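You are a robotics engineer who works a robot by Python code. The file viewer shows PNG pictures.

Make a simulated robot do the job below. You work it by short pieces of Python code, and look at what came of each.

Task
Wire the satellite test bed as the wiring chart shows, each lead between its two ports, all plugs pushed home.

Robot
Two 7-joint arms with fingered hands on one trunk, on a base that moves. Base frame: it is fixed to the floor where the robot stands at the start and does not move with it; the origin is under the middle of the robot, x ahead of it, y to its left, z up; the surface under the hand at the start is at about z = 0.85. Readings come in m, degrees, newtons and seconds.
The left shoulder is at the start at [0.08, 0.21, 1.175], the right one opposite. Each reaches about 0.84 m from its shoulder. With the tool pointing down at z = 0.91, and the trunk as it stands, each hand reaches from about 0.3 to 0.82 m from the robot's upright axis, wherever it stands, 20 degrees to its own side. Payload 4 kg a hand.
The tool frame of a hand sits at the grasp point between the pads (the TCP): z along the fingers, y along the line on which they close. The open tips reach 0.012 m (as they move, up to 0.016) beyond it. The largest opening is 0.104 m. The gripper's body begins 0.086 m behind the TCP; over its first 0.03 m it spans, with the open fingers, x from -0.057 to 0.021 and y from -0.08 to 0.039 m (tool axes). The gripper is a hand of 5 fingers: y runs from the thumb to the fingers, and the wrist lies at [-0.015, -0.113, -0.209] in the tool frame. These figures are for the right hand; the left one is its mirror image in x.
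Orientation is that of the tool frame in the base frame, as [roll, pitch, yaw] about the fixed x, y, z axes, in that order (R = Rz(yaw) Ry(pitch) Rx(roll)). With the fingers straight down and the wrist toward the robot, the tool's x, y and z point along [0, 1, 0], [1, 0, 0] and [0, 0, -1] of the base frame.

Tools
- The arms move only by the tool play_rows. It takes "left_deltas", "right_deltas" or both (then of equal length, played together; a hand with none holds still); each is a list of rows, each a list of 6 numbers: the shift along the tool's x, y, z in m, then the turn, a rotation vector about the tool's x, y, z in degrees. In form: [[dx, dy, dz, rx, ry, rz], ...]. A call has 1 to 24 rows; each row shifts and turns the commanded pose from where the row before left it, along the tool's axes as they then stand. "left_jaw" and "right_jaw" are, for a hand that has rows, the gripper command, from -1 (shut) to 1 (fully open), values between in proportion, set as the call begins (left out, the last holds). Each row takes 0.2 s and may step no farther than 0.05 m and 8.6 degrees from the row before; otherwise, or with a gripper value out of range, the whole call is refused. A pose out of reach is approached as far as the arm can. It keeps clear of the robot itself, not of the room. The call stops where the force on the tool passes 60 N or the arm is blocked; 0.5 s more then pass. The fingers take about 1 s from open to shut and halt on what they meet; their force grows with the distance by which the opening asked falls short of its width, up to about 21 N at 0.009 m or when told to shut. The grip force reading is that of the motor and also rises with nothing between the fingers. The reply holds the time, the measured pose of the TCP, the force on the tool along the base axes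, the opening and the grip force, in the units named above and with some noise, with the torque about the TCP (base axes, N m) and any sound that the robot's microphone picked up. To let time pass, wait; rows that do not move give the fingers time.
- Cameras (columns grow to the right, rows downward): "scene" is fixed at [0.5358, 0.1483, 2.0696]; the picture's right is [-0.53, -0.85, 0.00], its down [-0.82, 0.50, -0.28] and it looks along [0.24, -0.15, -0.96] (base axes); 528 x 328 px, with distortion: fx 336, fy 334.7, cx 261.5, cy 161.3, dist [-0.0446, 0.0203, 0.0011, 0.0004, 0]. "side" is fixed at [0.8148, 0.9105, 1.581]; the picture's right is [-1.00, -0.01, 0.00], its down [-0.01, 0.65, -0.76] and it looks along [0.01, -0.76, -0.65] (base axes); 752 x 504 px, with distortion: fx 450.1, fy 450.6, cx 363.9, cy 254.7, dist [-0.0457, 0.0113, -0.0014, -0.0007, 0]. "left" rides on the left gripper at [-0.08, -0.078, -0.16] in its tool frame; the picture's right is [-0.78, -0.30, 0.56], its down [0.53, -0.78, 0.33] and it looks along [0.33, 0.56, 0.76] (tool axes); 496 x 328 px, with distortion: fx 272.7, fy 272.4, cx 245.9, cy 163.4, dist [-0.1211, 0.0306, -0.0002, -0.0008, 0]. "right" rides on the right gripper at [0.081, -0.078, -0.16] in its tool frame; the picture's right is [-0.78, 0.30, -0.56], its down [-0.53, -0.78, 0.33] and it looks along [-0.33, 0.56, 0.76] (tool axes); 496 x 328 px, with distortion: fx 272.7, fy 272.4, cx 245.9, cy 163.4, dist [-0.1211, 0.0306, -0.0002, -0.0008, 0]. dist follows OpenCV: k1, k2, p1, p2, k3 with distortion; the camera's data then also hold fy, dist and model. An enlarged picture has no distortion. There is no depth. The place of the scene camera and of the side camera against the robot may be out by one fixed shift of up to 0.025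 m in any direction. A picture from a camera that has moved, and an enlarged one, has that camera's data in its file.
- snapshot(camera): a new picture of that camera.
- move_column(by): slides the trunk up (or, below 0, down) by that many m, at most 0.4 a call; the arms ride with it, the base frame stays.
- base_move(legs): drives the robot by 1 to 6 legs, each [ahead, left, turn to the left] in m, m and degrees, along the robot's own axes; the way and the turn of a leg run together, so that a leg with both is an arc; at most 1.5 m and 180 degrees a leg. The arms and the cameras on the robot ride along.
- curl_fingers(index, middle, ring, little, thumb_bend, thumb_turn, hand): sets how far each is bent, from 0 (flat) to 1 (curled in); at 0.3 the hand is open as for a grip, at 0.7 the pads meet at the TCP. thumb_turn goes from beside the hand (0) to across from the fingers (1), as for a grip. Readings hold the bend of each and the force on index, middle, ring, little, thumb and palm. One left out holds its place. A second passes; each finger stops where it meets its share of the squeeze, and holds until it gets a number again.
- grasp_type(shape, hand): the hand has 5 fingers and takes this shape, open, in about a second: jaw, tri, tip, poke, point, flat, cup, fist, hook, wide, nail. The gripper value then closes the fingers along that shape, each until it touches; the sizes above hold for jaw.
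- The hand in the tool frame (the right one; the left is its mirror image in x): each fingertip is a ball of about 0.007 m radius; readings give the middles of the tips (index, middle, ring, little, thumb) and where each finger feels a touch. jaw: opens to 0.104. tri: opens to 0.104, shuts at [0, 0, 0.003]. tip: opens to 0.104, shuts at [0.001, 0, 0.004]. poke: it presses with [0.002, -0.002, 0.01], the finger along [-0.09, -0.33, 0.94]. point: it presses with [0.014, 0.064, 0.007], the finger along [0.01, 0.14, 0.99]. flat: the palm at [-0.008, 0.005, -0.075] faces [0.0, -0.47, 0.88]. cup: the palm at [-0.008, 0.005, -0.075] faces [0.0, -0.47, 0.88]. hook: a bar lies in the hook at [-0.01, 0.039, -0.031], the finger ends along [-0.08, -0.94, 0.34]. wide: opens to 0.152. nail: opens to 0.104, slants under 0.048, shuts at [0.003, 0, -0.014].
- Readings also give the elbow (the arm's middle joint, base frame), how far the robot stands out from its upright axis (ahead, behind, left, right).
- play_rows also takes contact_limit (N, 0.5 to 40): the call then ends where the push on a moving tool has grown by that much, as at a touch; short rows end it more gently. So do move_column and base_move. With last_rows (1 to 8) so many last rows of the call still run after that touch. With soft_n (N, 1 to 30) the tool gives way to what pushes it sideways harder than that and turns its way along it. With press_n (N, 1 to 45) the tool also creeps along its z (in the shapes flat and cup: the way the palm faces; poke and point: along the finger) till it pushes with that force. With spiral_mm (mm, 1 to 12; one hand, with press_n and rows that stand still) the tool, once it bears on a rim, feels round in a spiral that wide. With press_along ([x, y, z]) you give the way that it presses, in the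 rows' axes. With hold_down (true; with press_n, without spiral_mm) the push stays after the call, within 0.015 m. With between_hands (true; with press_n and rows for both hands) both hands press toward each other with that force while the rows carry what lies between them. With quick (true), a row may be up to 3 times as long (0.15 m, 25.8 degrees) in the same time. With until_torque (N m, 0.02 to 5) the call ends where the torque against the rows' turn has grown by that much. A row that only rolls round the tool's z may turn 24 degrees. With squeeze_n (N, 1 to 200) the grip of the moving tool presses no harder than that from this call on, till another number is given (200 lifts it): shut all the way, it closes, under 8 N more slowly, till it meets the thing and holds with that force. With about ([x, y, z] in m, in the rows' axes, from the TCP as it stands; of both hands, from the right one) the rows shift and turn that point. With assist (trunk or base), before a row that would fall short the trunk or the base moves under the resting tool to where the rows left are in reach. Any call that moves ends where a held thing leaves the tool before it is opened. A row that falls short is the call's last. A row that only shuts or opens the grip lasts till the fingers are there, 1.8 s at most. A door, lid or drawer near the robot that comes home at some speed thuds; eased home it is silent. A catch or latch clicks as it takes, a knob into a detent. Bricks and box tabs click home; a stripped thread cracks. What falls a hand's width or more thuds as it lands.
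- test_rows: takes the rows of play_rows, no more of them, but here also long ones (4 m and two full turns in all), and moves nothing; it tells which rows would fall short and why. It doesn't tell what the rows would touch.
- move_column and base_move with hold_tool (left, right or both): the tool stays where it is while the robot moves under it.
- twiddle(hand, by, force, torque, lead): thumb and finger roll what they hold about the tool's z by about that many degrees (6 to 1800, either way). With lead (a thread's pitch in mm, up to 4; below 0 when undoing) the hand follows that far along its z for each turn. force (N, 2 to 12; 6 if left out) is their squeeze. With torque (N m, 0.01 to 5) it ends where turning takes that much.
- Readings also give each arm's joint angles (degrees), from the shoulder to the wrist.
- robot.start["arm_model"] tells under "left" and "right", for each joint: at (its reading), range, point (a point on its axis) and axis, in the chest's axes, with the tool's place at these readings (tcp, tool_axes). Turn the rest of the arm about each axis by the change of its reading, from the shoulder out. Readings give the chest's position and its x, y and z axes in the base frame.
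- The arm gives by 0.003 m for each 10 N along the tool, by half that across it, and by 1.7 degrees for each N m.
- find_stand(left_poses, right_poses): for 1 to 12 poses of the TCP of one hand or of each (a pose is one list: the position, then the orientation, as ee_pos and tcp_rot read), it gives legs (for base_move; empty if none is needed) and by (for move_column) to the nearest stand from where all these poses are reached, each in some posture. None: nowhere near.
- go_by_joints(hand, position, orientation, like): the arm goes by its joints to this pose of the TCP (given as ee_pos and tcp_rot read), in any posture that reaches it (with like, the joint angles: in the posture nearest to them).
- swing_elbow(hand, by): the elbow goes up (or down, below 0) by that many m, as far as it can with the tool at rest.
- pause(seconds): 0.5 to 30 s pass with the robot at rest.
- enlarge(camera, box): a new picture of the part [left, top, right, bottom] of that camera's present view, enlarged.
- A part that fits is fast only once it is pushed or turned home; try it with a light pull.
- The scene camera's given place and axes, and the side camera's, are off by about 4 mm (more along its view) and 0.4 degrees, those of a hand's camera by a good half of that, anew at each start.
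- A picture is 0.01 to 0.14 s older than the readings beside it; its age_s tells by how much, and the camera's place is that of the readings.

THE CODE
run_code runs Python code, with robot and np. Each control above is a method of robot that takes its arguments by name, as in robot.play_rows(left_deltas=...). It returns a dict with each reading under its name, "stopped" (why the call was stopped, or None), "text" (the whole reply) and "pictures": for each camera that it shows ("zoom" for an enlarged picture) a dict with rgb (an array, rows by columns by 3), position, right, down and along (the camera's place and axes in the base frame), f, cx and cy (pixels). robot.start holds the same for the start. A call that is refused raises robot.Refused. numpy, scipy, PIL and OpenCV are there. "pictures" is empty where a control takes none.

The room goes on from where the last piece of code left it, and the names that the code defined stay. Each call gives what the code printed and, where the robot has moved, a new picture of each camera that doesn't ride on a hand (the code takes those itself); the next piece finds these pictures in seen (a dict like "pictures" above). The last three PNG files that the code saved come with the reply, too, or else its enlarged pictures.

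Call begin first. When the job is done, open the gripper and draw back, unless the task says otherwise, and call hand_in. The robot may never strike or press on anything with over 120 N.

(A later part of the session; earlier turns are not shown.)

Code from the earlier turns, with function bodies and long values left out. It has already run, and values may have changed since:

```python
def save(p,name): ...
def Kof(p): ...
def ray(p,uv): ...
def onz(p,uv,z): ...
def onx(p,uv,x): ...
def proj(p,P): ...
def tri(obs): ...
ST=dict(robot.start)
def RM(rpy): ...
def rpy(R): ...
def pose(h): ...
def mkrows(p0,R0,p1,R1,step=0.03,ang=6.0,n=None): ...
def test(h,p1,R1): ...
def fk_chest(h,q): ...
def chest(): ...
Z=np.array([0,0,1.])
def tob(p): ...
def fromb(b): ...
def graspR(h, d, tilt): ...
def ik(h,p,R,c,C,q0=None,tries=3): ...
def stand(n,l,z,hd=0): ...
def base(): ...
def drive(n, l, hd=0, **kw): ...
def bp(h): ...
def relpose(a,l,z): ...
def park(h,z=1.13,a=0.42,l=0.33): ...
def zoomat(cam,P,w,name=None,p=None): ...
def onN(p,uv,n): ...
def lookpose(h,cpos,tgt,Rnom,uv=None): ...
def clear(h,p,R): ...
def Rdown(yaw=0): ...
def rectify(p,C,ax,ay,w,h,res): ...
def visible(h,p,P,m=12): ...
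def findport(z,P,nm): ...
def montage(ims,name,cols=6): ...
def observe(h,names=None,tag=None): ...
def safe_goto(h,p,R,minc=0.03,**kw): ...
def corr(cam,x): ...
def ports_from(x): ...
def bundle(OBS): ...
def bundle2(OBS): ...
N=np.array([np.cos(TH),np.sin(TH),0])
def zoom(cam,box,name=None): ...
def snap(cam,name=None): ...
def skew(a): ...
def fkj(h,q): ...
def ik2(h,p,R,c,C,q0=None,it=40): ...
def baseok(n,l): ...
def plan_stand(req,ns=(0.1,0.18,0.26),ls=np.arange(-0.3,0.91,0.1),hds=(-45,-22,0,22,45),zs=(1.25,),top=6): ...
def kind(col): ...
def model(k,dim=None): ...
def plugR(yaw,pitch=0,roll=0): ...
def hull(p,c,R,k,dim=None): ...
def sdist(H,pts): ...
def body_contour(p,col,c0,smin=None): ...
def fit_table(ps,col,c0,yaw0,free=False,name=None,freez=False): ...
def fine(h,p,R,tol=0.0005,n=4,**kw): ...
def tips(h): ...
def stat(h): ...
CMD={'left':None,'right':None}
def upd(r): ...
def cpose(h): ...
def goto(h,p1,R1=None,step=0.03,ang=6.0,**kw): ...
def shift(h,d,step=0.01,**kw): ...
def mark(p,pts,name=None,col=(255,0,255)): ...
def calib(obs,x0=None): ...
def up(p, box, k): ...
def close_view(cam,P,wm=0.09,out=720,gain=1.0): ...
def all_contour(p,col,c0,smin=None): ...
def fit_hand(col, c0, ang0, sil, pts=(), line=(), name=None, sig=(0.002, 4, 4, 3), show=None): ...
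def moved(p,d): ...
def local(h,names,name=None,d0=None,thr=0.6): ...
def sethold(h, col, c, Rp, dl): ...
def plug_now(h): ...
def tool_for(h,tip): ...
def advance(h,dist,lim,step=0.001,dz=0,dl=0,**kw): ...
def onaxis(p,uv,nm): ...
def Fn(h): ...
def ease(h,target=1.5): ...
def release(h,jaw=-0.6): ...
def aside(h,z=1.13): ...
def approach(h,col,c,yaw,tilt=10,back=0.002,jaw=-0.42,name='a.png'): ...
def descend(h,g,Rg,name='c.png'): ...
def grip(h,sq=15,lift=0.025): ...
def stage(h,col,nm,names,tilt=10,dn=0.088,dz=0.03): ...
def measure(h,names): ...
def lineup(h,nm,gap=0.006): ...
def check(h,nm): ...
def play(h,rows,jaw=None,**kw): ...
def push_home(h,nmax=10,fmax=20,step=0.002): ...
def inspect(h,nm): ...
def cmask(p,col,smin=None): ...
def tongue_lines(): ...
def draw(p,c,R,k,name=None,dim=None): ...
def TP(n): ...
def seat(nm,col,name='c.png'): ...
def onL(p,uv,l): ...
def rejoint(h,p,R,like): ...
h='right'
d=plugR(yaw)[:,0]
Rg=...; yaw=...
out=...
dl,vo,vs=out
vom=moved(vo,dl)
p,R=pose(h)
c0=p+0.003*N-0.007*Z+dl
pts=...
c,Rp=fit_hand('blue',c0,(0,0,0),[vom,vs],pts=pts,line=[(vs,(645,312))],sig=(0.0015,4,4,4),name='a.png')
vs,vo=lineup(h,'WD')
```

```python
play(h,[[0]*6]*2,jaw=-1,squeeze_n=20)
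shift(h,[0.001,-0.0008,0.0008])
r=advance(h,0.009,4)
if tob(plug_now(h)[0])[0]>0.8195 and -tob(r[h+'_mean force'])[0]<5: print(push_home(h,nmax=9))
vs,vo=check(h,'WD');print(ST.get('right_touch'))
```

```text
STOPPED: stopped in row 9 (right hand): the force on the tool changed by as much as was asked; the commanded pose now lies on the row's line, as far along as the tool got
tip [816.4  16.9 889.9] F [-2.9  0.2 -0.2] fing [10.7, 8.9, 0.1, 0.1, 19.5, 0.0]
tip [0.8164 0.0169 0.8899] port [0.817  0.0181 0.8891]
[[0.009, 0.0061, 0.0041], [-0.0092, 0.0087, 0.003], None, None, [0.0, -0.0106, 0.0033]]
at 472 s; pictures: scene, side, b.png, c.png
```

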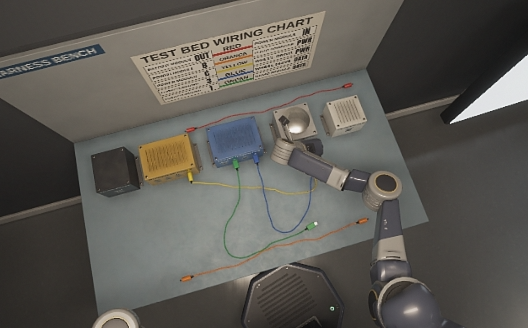

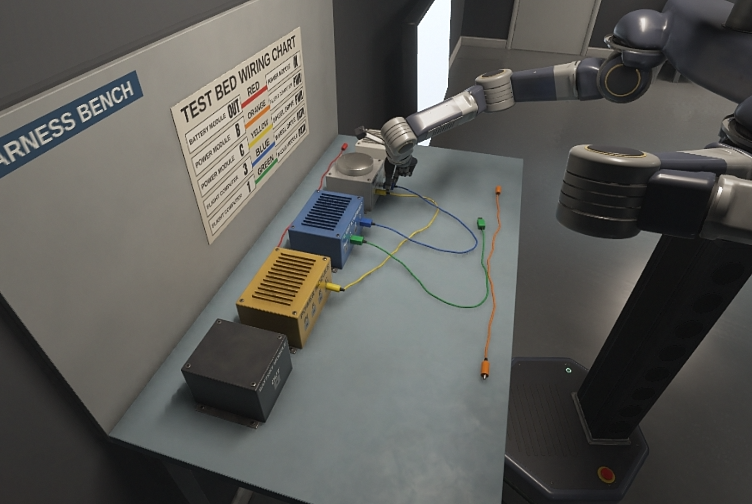

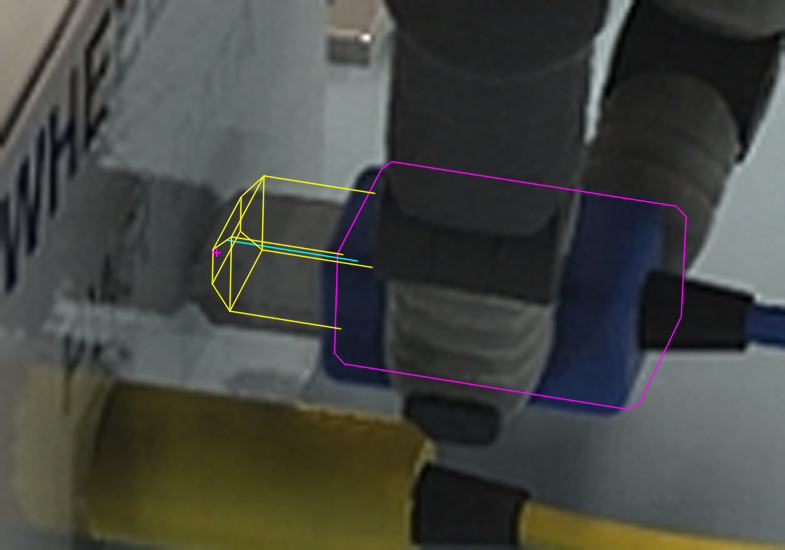

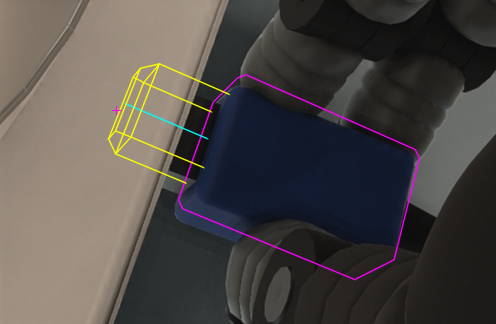

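```python
shift(h,[-0.045,0,0],step=0.005);play(h,[[0]*6]*3);stat(h)
dl=local(h,['WD'],'c.png',thr=0.5)
Pt=pose(h)[0]+0.008*N-0.006*Z
vo=zoomat(h,Pt,83,'b.png')
vs=close_view('side',Pt+0.01*N,gain=1.4);save(vs,'a.png')
```

```text
right tcp [0.7434 0.0158 0.8964] F [ 1.2 -1.1  0. ] open 0.0103 grip 20.2 [12.0, 8.4, 0.0, 0.0, 20.4, 0.0] q [  39.   67.  -92.   73.   39. -107.  146.]
right offset [-0.6  0.3 -0. ] ['WD'] [0. 0.]
at 475 s; pictures: scene, side, c.png, b.png, a.png
```

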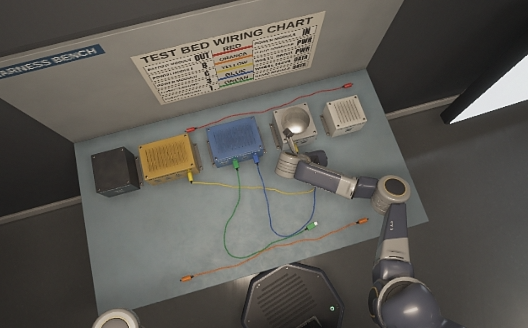

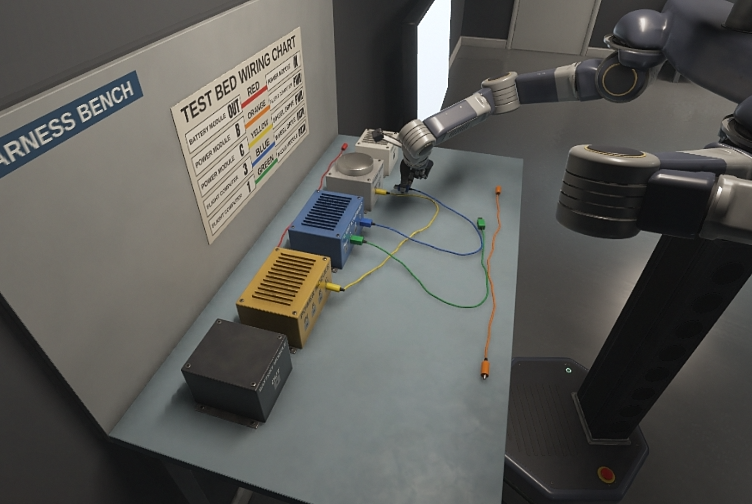

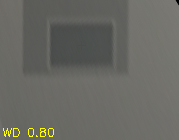

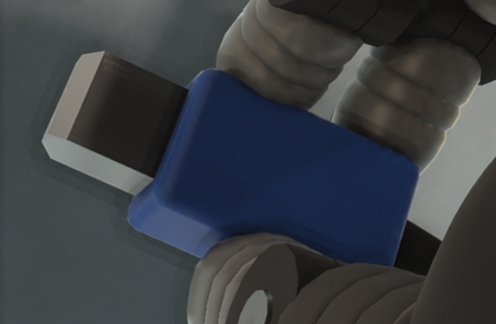

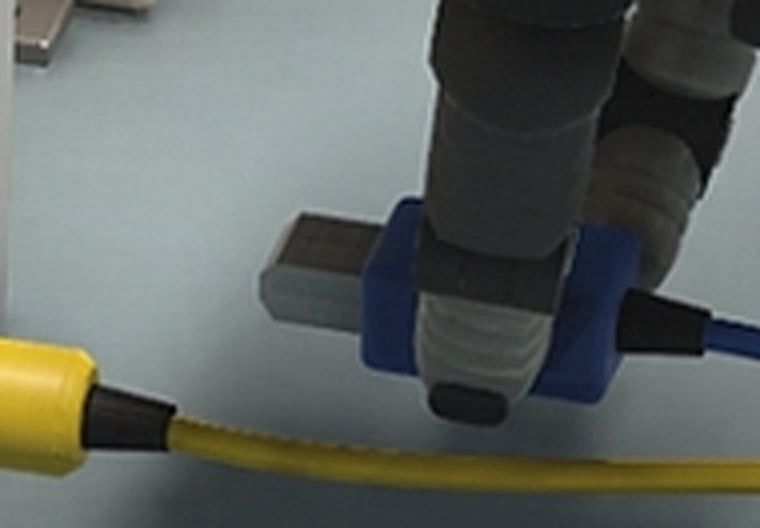

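```python
vom=moved(vo,dl)
p,R=pose(h);c0=p+0.002*N-0.007*Z+dl
pts=[(vom,TP(n),uv) for n,uv in[('TR',(105,50)),('TL',(68,139)),('BL',(49,158)),('tipTL',(46,132)),('tipBL',(42,141))]]+[(vs,TP(n),uv) for n,uv in[('TR',(301,212)),('TL',(277,263)),('BL',(273,318)),('tipTL',(260,273)),('tipBL',(258,299))]]
c,Rp=fit_hand('blue',c0,(0,0,0),[vom,vs],pts=pts,line=[(vs,(708,334))],sig=(0.0015,4,4,4),name='a.png')
sethold(h,'blue',c,Rp,dl);CMD[h]=pose(h)
vs,vo=lineup(h,'WD')
```

```text
dx [ 1.7  2.6  0.7 -1.3 -0.3 -2. ] ypr [-1.3 -0.3 -2. ] tip [0.7744 0.018  0.8899]
right tcp [0.7803 0.0141 0.8962] F [-0.  -0.2 -0.9] open 0.0102 grip 20.1 [12.0, 8.2, 0.0, 0.0, 20.1, 0.1] q [  36.   69.  -91.   65.   41. -101.  141.]
tip [0.8112 0.0178 0.8893] port [0.817  0.0181 0.8891]
at 478 s; pictures: scene, side, a.png, b.png, c.png
```

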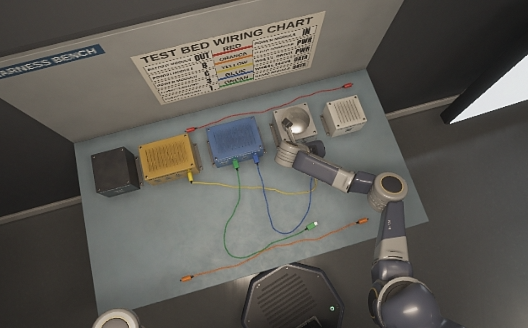

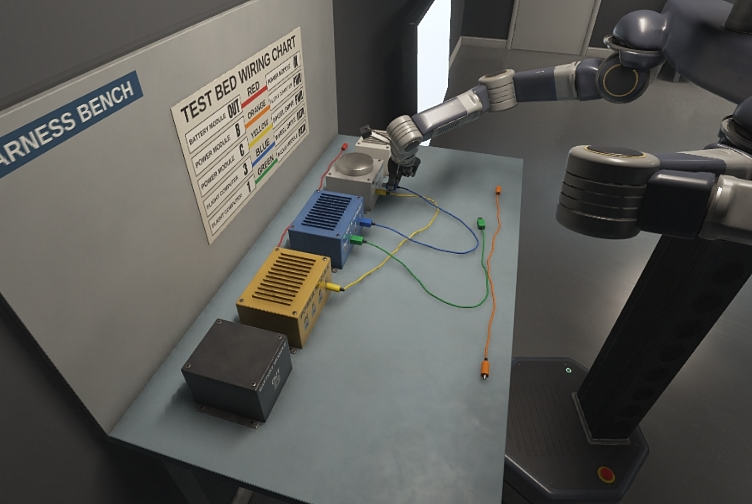

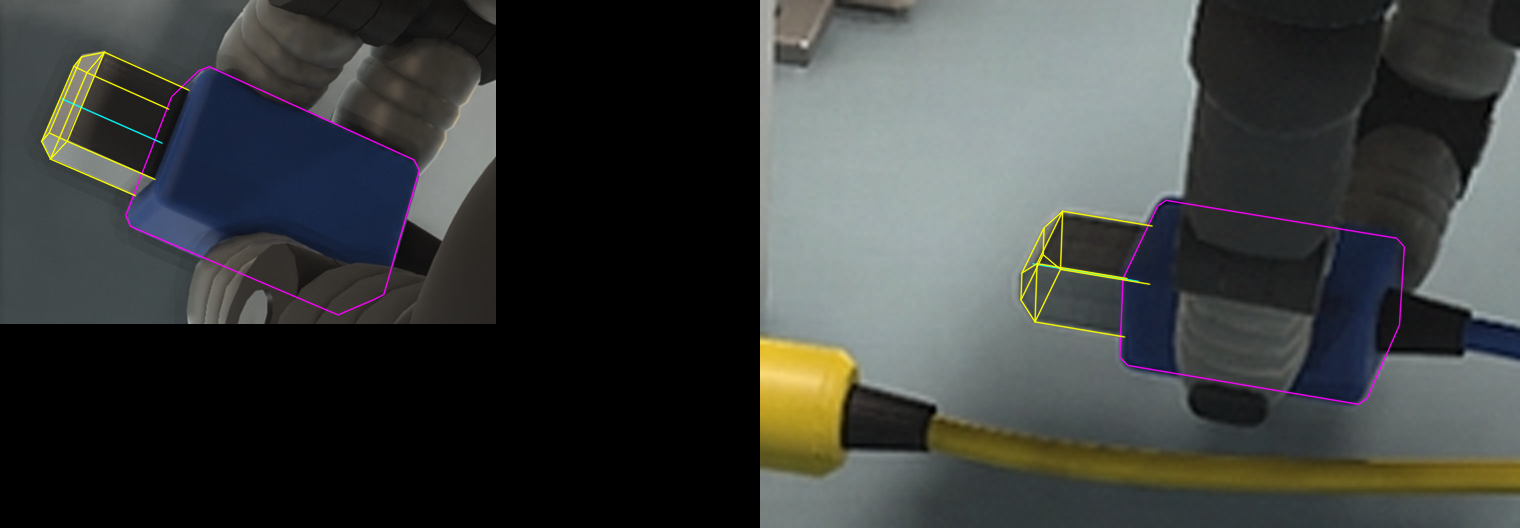

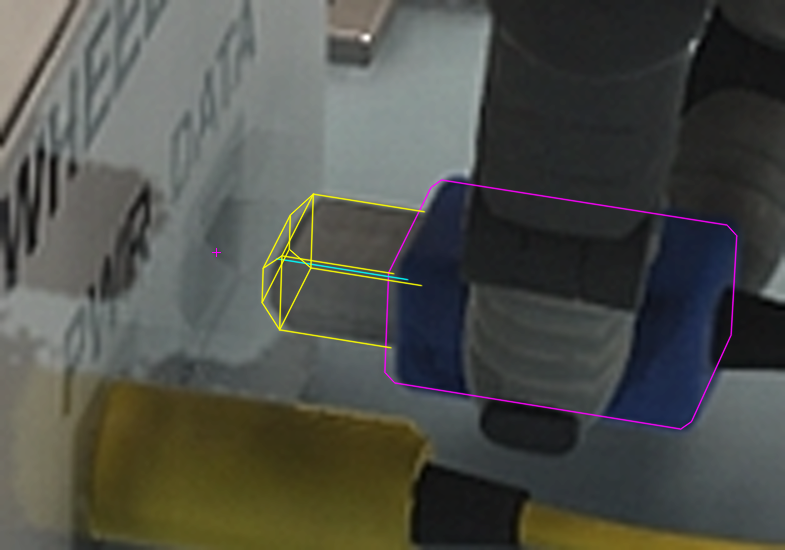

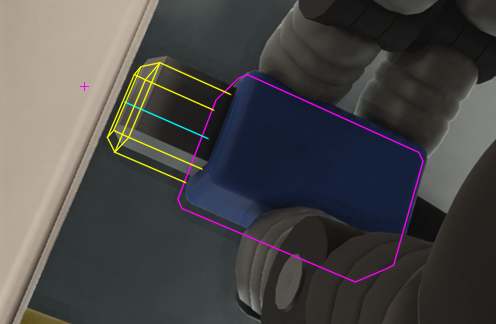

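```python
r=advance(h,0.011,4)
if tob(plug_now(h)[0])[0]>0.8200 and -tob(r[h+'_mean force'])[0]<5: print(push_home(h,nmax=9))
vs,vo=check(h,'WD');print(ST.get('right_touch'))
```

```text
tip [822.   17.7 889.2] F [-2.7 -0.4  0.5] fing [12.2, 8.4, 0.0, 0.0, 20.4, 0.0]
tip [823.4  17.9 888.8] F [-4.4 -1.1  0.7] fing [12.4, 8.8, 0.0, 0.1, 20.5, 0.0]
tip [825.2  18.  888.6] F [-4.   0.3  1.1] fing [11.9, 8.9, 0.1, 0.1, 20.9, 0.0]
tip [826.7  18.4 888.4] F [-7.2 -0.4  2.3] fing [11.6, 8.7, 0.1, 0.0, 19.7, 0.0]
tip [828.   18.4 888.4] F [-9.2 -0.4  2.1] fing [12.1, 8.9, 0.0, 0.0, 20.5, 0.0]
tip [829.1  18.3 888.7] F [-10.8   0.    2.4] fing [12.5, 8.1, 0.0, 0.0, 20.4, 0.1]
  >> heard: snap
tip [831.2  18.3 888.8] F [-9.4  0.1  1.6] fing [12.3, 7.7, 0.0, 0.0, 20.2, 0.0]
tip [833.   18.1 889.1] F [-12.4   0.    1.9] fing [12.3, 8.3, 0.1, 0.1, 20.4, 0.0]
tip [834.3  17.9 889.4] F [-12.9  -0.2   1.7] fing [12.1, 8.3, 0.0, 0.0, 20.4, 0.0]
tip [835.   18.3 889.5] F [-16.2  -0.    1.7] fing [13.1, 8.4, 0.0, 0.0, 21.6, 0.0]
True
tip [0.835  0.0183 0.8895] port [0.817  0.0181 0.8891]
[[0.0079, 0.0067, 0.004], [-0.0101, 0.007, 0.003], None, None, [-0.0006, -0.0107, 0.0036]]
at 495 s; pictures: scene, side, b.png, c.png
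```

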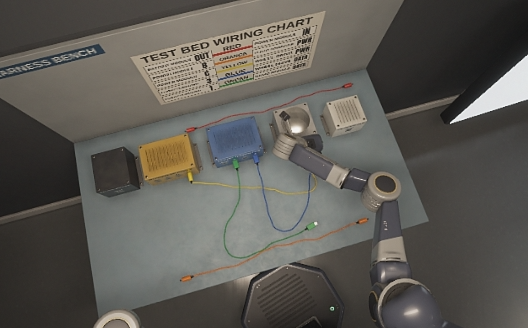

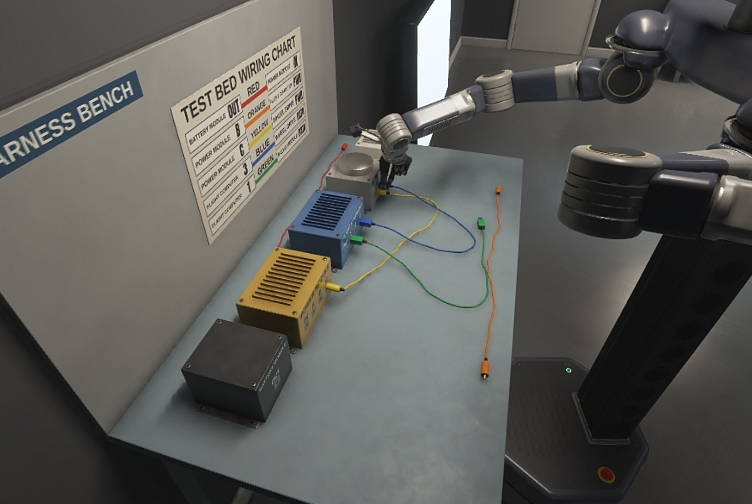

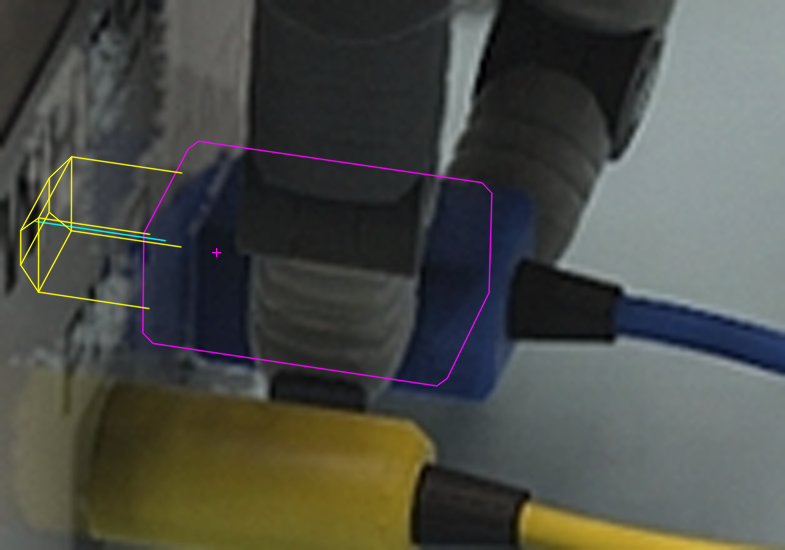

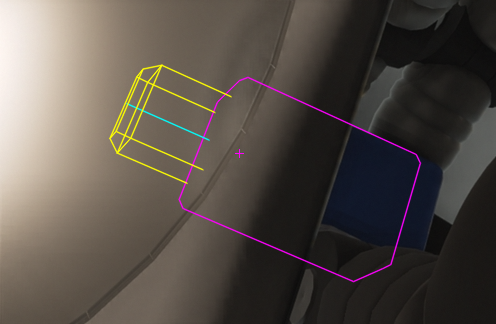

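```python
ease(h);release(h,jaw=-0.54);inspect(h,'WD')
shift(h,[-0.04,0,0.06],step=0.02)
seat('WD','blue')
```

```text
F [-16.    0.4   1.9] [802.5  15.7 896.5]
  F [-11.8   0.6   1.9] [802.1  15.8 896.4]
  F [-6.8  0.7  1.4] [801.1  14.8 896.2]
  F [-5.8  0.6  1.1] [799.8  15.9 895.7]
  F [-3.   1.3  0.8] [799.6  15.8 895.6]
  F [-1.6  2.1  0.4] [798.5  14.8 896.5]
  F [ 1.3  2.4 -0.4] [798.5  14.6 896.8]
open 0.0231 [0.0, 0.1, 0.0, 0.0, 0.0, 0.0] [-0.1  0.  -0. ]
at 509 s; pictures: scene, side, a.png, b.png, c.png
```

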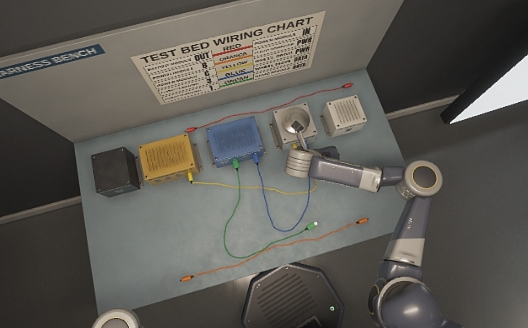

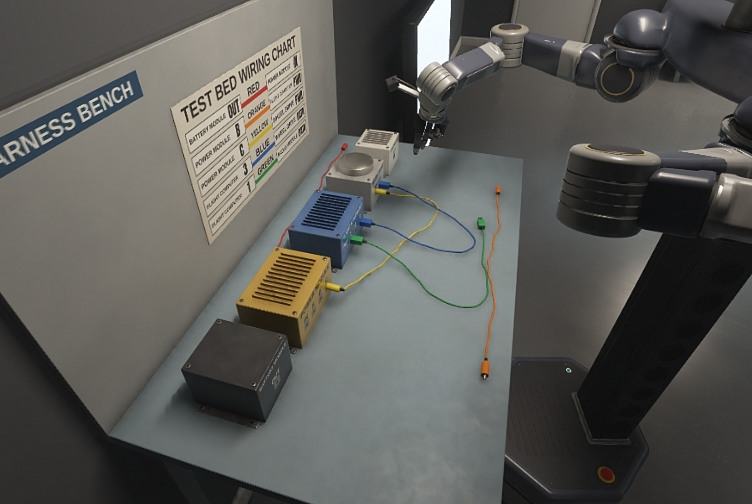

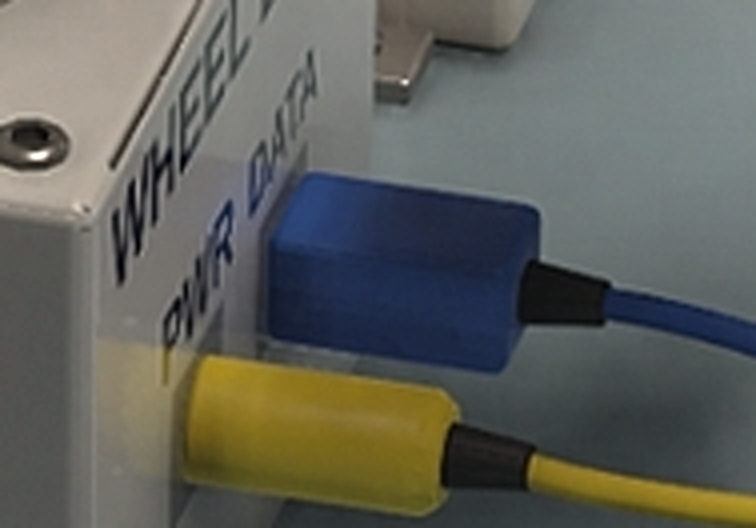

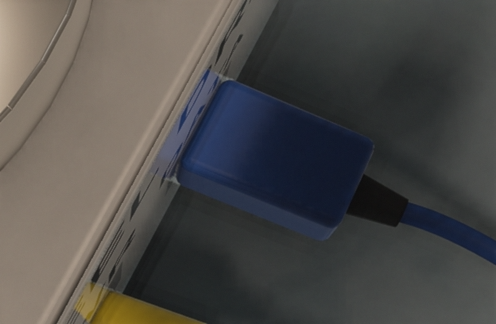

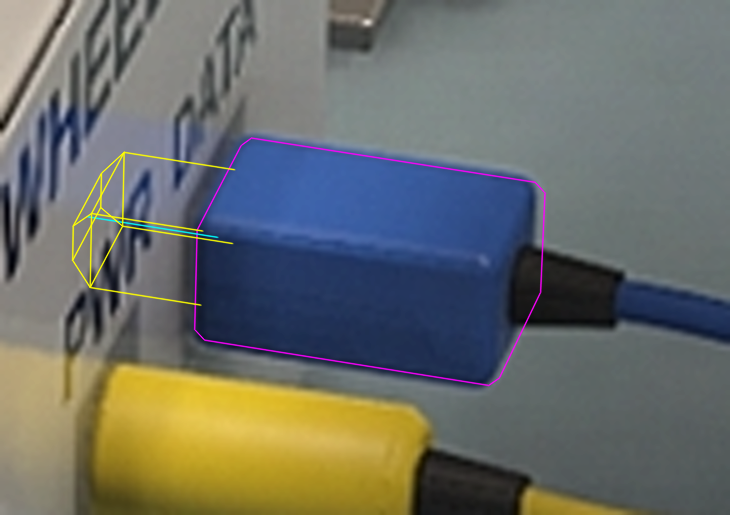

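```python
park('right',l=0.30,z=1.1)
drive(0.02,0.15,0)
park('left',l=0.25,z=1.1)
drive(0.02,-0.10,-15)
h='left'
c=fromb([0.51,0.08,0.8555])
v=close_view('side',c,wm=0.08)
c,yaw=fit_table([v],'green',c,-90,name='a.png')
d=plugR(yaw)[:,0];Rg=graspR(h,d,10)
play(h,[[0]*6],jaw=-0.36)
print(test(h,c+0.008*Z,Rg)[:100])
if safe_goto(h,c+0.07*Z-0.03*d,Rg):
    play(h,[[0]*6]*2);stat(h)
    c,yaw,g,Rg=approach(h,'green',c,yaw,jaw=-0.36,back=0.003)
    z=descend(h,g,Rg)
```

```text
base [0.024 0.155 0.338]
base [  0.021  -0.102 -14.662]
green fit [518.8  78.3 -77.3] rms 1.9
every row is in reach
left fingertips at the last pose, as now bent (base frame): [[0.543, -0.079, 0
left tcp [0.5126 0.1068 0.9261] F [-0.2  0.3  0.5] open 0.0331 grip 0.1 [0.1, 0.0, 0.1, 0.0, 0.0, 0.0] q [-35.  74. 114. 118. -26. -70. -69.]
green fit [518.3  84.  -76.8] rms 0.2
green fit [519.1  84.1 -77.3] rms 0.8
STOPPED: stopped in row 10 (left hand): the force on the tool changed by as much as was asked; the commanded pose now lies on the row's line, as far along as the tool got
left tcp [0.5199 0.0888 0.864 ] F [0.2 0.2 2.9] open 0.0326 grip 0.0 [0.0, 2.8, 0.1, 0.0, 0.1, 0.0] q [-39.  68. 122. 109. -16. -61. -69.]
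[[0.5439 0.0844 0.8612]
 [0.5413 0.1015 0.8585]
 [0.4953 0.0842 0.8613]] [None, [0.0137, 0.0216, 0.0116], None, None, None]
at 530 s; pictures: scene, side, a.png, b.png, c.png
```

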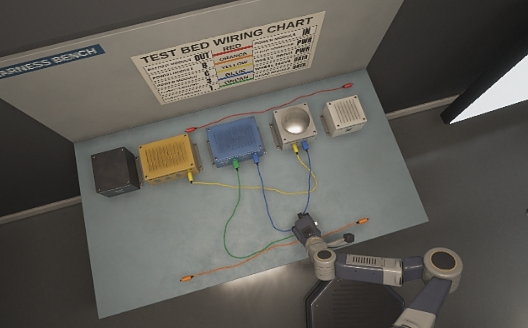

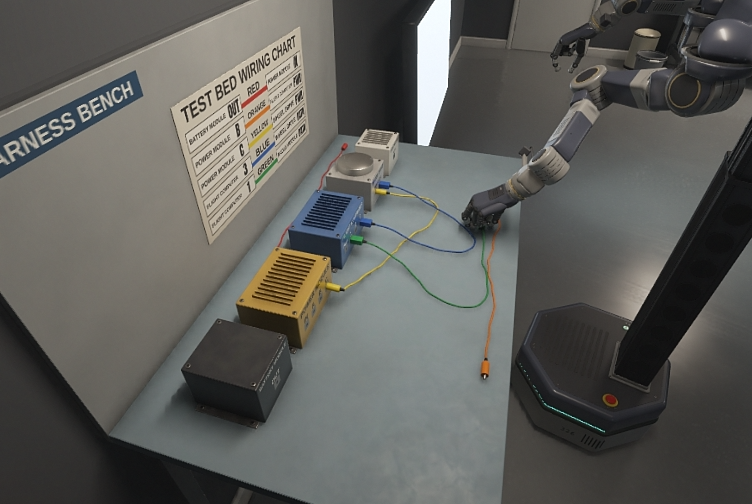

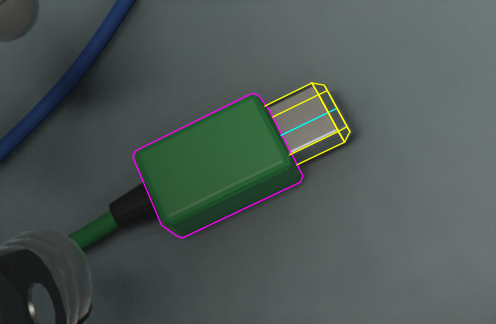

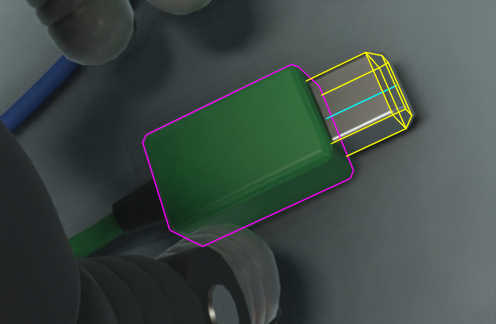

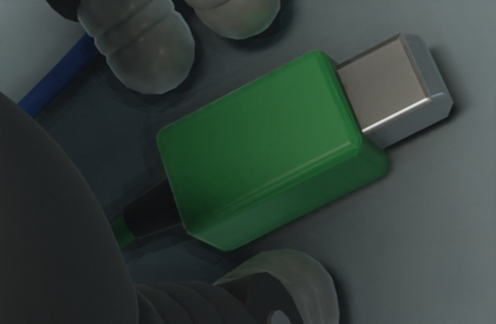

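```python
shift(h,[0,-0.001,-0.0005]);print(Fn(h),ST['left_finger forces'])
z,z2=grip(h)
```

```text
[0.0635 0.6842 3.13  ] [0.0, 3.3, 0.1, 0.0, 0.1, 0.0]
left tcp [0.5191 0.0859 0.8629] F [0.2 0.7 1.6] open 0.0121 grip 15.0 [9.2, 7.1, 0.0, 0.0, 15.5, 0.1] q [-39.  68. 122. 109. -16. -61. -69.]
[[-0.0091, 0.0062, 0.004], [0.01, 0.0073, 0.0036], None, None, [0.0006, -0.0115, 0.0029]]
left tcp [0.5184 0.0871 0.8868] F [-0.2  0.2  0. ] open 0.012 grip 15.5 [9.7, 5.7, 0.0, 0.0, 15.6, 0.0] q [-39.  70. 119. 112. -19. -64. -67.]
[[-0.0087, 0.0051, 0.0042], [0.0089, 0.0077, 0.0031], None, None, [0.0002, -0.0102, 0.0038]]
at 536 s; pictures: scene, side, a.png, b.png, c.png
```

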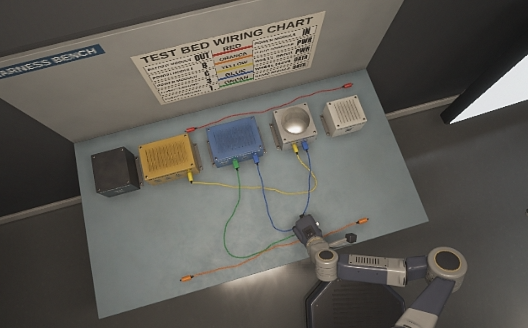

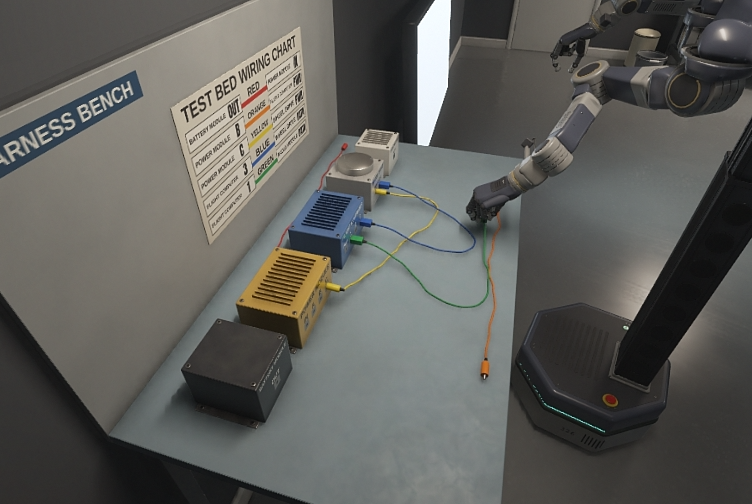

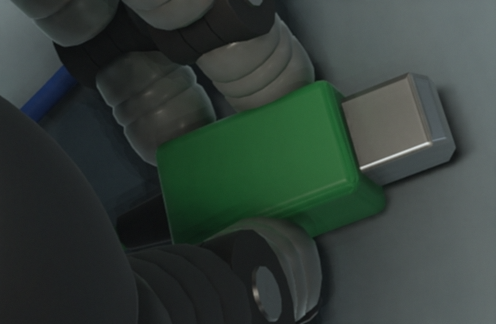

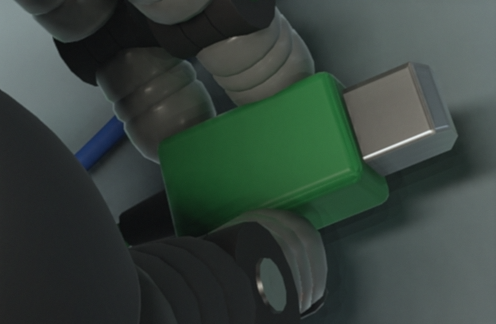

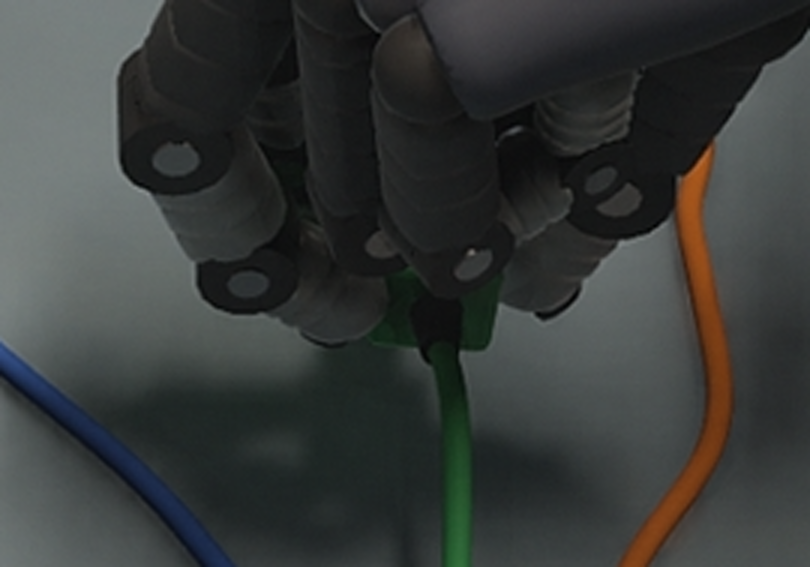

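```python
p,R=cpose(h)
goto(h,[p[0],p[1],0.857],R,step=0.0015,contact_limit=2.0)
play(h,[[0]*6],jaw=-0.36);play(h,[[0]*6]*2)
shift(h,[0,0,0.06],step=0.01);shift(h,[0,0.02,0]);play(h,[[0]*6]*2)
c,yaw,g,Rg=approach(h,'green',c,yaw,jaw=-0.36,back=0.0015)
z=descend(h,g,Rg)
shift(h,[0,0,-0.001]);print(Fn(h),ST['left_finger forces'])
z,z2=grip(h)
```

```text
STOPPED: stopped in row 16 (left hand): the force on the tool changed by as much as was asked; the commanded pose now lies on the row's line, as far along as the tool got
green fit [517.9  84.1 -80.1] rms 0.22
green fit [517.6  83.8 -80.6] rms 0.77
STOPPED: stopped in row 8 (left hand): the force on the tool changed by as much as was asked; the commanded pose now lies on the row's line, as far along as the tool got
left tcp [0.5172 0.088  0.8638] F [-0.7  0.4  0.5] open 0.0339 grip 0.2 [0.0, 0.7, 0.0, 0.0, 0.0, 0.0] q [-38.  67. 120. 110. -16. -65. -71.]
[[0.5407 0.0826 0.8622]
 [0.5391 0.1    0.8587]
 [0.4922 0.0832 0.8606]] [None, [0.0125, 0.0229, 0.0121], None, None, None]
[-0.5768 -0.093   2.88  ] [0.0, 2.9, 0.0, 0.1, 0.0, 0.0]
left tcp [0.5172 0.088  0.8633] F [-0.1 -0.4  1.2] open 0.0144 grip 14.7 [7.5, 7.0, 0.0, 0.1, 13.9, 0.0] q [-38.  67. 120. 110. -16. -65. -71.]
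[[-0.0078, 0.0073, 0.0042], [0.0092, 0.008, 0.0042], None, None, [0.0, -0.0091, 0.003]]
left tcp [0.5169 0.0872 0.8868] F [-0.9  0.8 -0.8] open 0.0144 grip 14.9 [7.1, 6.6, 0.0, 0.0, 13.8, 0.1] q [-38.  70. 117. 113. -20. -68. -69.]
[[-0.0096, 0.0079, 0.0043], [0.0085, 0.0079, 0.0033], None, None, [0.0011, -0.0108, 0.0033]]
at 556 s; pictures: scene, side, a.png, b.png, c.png
```

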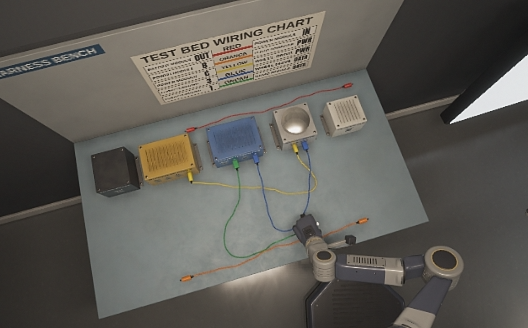

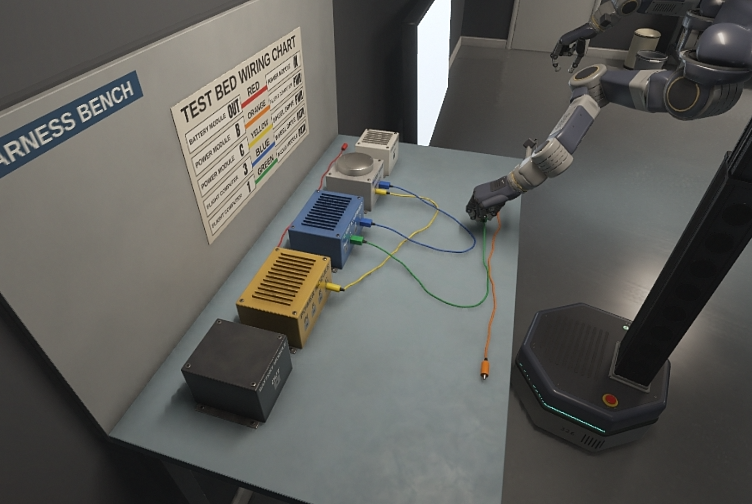

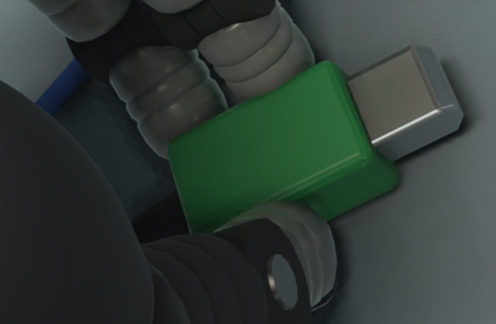

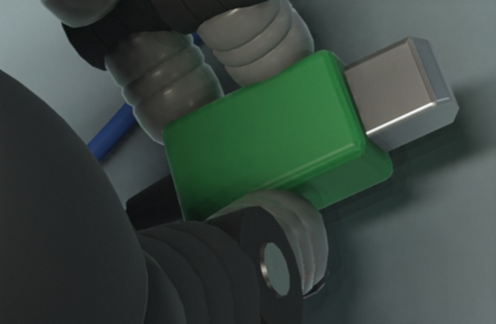

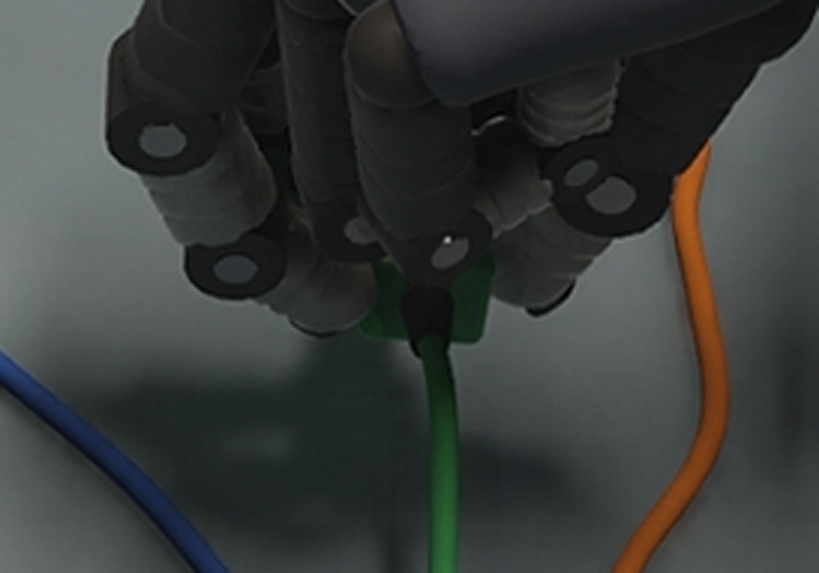

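```python
goto(h,fromb([0.54,0.13,0.99]),None,step=0.02)
drive(0.1,-0.28,-25);stat(h)
play(h,[[0]*6]*2,jaw=-1,squeeze_n=20)
out=stage(h,'green','RD',['RD'])
```

```text
base [  0.093  -0.28  -25.362]
left tcp [ 0.6485 -0.1494  0.9899] F [-0.5 -0.1 -0.1] open 0.0147 grip 15.3 [7.4, 6.2, 0.0, 0.0, 13.6, 0.0] q [-26.  80.  98. 115. -39. -81. -66.]
every row is in reach
left fingertips at the last pose, as now bent (base frame): [[0.669, -0.343, 0.916], [0.652, -0.338, 0.914], [0.622, -0.346, 0.9
every row is in reach
left fingertips at the last pose, as now bent (base frame): [[0.742, -0.364, 0.894], [0.725, -0.359, 0.892], [0.695, -0.367, 0.9
left tcp [ 0.7308 -0.1558  0.9187] F [ 0.7  0.5 -0.5] open 0.0125 grip 20.0 [9.9, 8.6, 0.1, 0.0, 18.7, 0.1] q [ -30.   75.   98.   72. -114.  -62.   88.]
left offset [0.1 2.6 0.1] ['RD'] [-0. -0.]
at 567 s; pictures: scene, side, c.png, b.png, a.png
```

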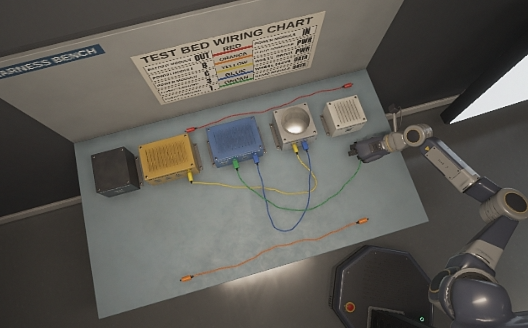

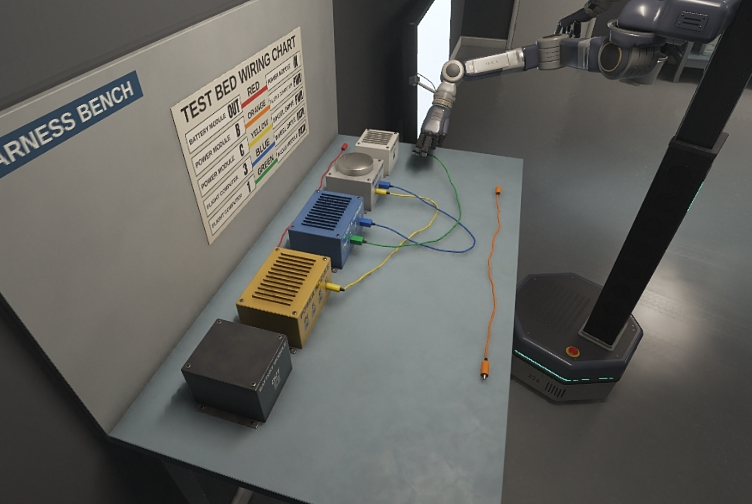

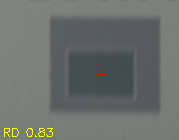

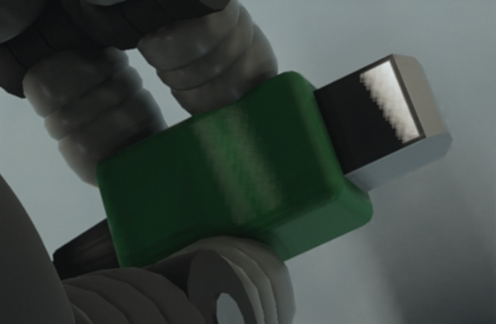

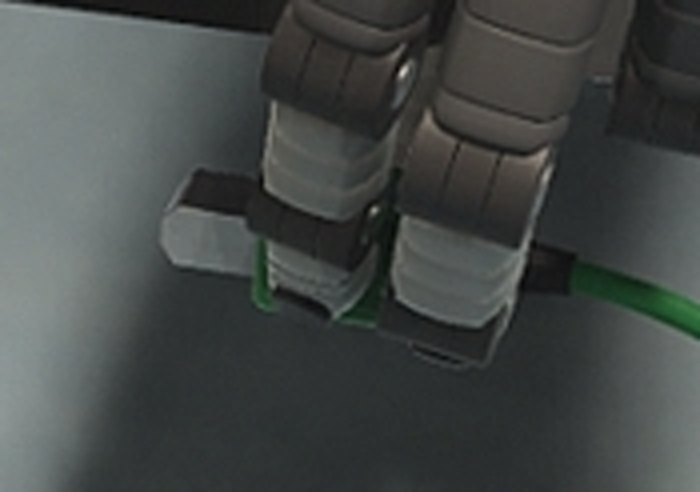

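```python
dl,vo,vs=out;vom=moved(vo,dl)
p,R=pose(h);c0=p+0.003*N-0.007*Z+dl
pts=[(vom,TP(n),uv) for n,uv in[('TL',(390,54)),('TR',(426,136)),('BR',(445,156)),('tipTR',(447,130)),('tipBR',(452,139))]]+[(vs,TP(n),uv) for n,uv in[('TR',(196,168)),('TL',(180,205)),('BL',(175,263)),('tipTL',(163,219)),('tipBL',(162,243))]]
c,Rp=fit_hand('green',c0,(0,0,0),[vom],pts=pts,line=[(vs,(573,275))],sig=(0.0015,4,4,4),name='a.png',show=[vs])
sethold(h,'green',c,Rp,dl);CMD[h]=pose(h)
vs,vo=lineup(h,'RD')
```

```text
dx [-0.6 -2.8  0.7 -2.  -0.5  1.1] ypr [-2.  -0.5  1.1] tip [ 0.7613 -0.157   0.9123]
left tcp [ 0.7795 -0.1566  0.8946] F [ 0.   0.2 -0.8] open 0.0129 grip 20.1 [10.3, 8.3, 0.0, 0.0, 18.6, 0.0] q [ -20.   73.   95.   55. -116.  -65.   97.]
tip [ 0.8108 -0.157   0.889 ] port [ 0.817  -0.1573  0.8891]
at 570 s; pictures: scene, side, a.png, b.png, c.png
```

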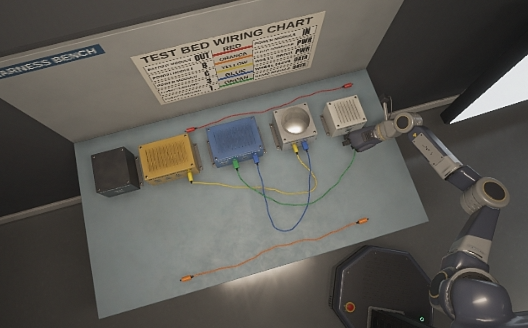

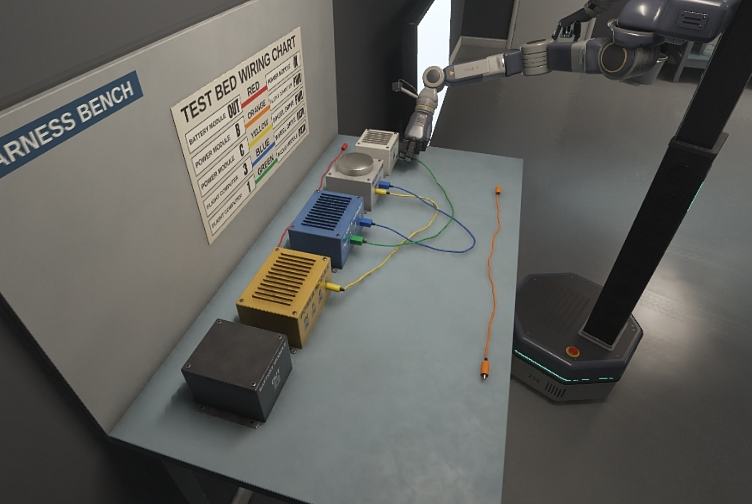

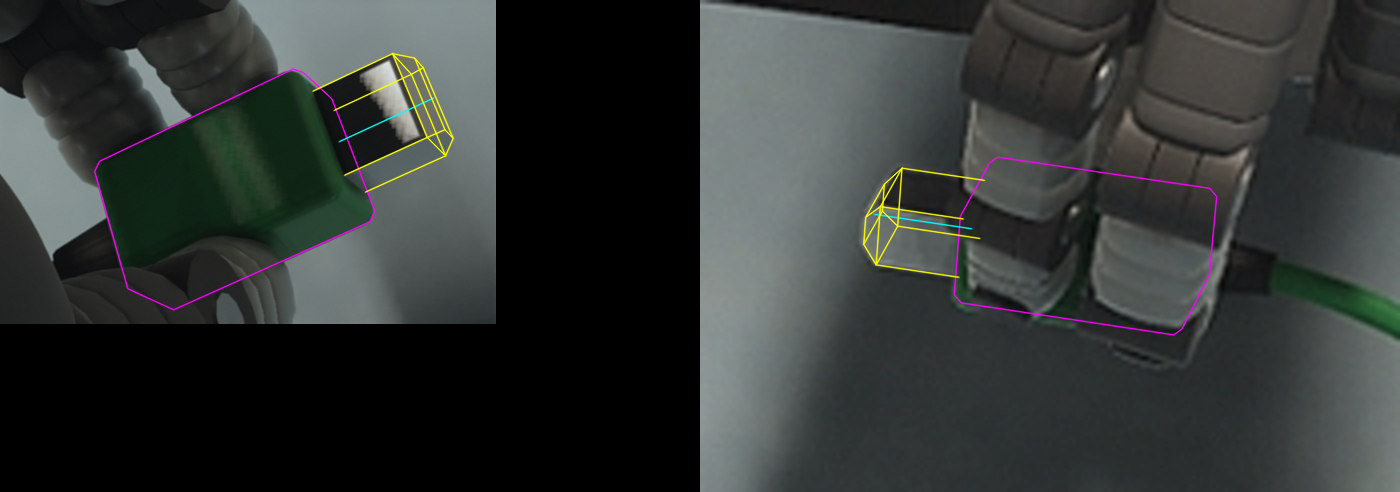

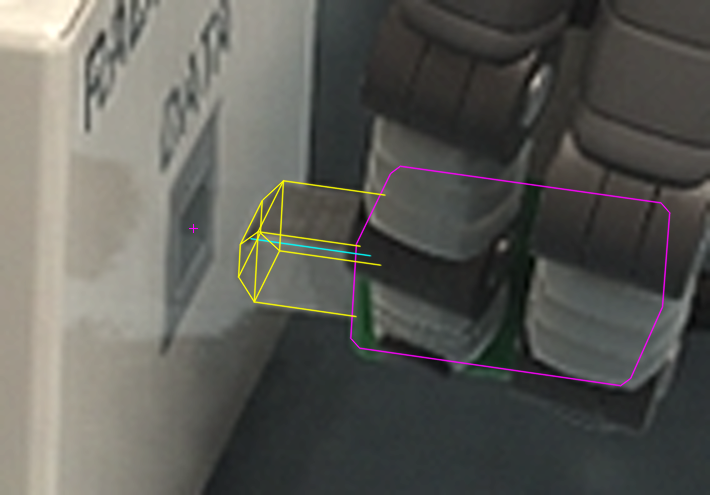

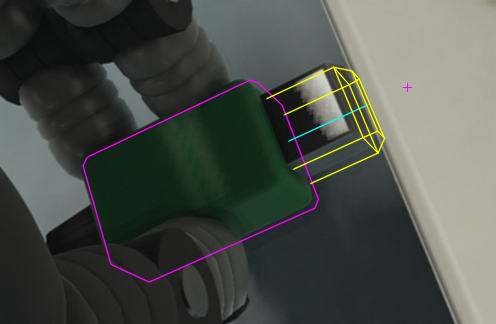

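```python
r=advance(h,0.011,4,dz=0.0003)
if tob(plug_now(h)[0])[0]>0.8200 and -tob(r[h+'_mean force'])[0]<5: print(push_home(h,nmax=9))
vs,vo=check(h,'RD');print(ST.get('left_touch'))
```

```text
tip [ 821.2 -157.8  889.1] F [-2.7  0.4 -0.5] fing [10.0, 9.0, 0.0, 0.1, 18.7, 0.0]
tip [ 822.8 -157.4  889. ] F [-3.9  0.   0.3] fing [9.7, 9.3, 0.0, 0.1, 18.9, 0.0]
tip [ 824.2 -157.5  889.2] F [-3.4  0.4 -0.6] fing [9.7, 9.4, 0.0, 0.0, 18.8, 0.0]
tip [ 826.  -157.4  889.5] F [-5.7  0.4 -0.5] fing [9.3, 9.6, 0.0, 0.0, 18.5, 0.0]
tip [ 827.3 -157.1  889.8] F [-9.1  0.6  0.3] fing [9.4, 9.6, 0.1, 0.1, 19.1, 0.0]
tip [ 828.8 -157.   889.9] F [-11.2   0.5   0.8] fing [9.9, 9.2, 0.0, 0.0, 19.0, 0.0]
tip [ 830.3 -157.1  889.7] F [-9.8  0.  -0.9] fing [9.6, 9.1, 0.0, 0.0, 19.1, 0.0]
  >> heard: snap
tip [ 831.8 -157.1  889.7] F [-11.2  -0.7  -0.6] fing [9.6, 8.7, 0.0, 0.0, 19.2, 0.0]
tip [ 832.6 -157.2  889.5] F [-12.5  -0.3   0.4] fing [9.7, 8.7, 0.1, 0.0, 19.3, 0.1]
tip [ 833.3 -157.2  889.4] F [-16.4  -1.7  -0. ] fing [9.5, 8.8, 0.0, 0.0, 19.8, 0.0]
True
tip [ 0.8333 -0.1572  0.8894] port [ 0.817  -0.1573  0.8891]
[[-0.0072, 0.0066, 0.0045], [0.0093, 0.0079, 0.0031], None, None, [0.0008, -0.0107, 0.003]]
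at 588 s; pictures: scene, side, b.png, c.png
```

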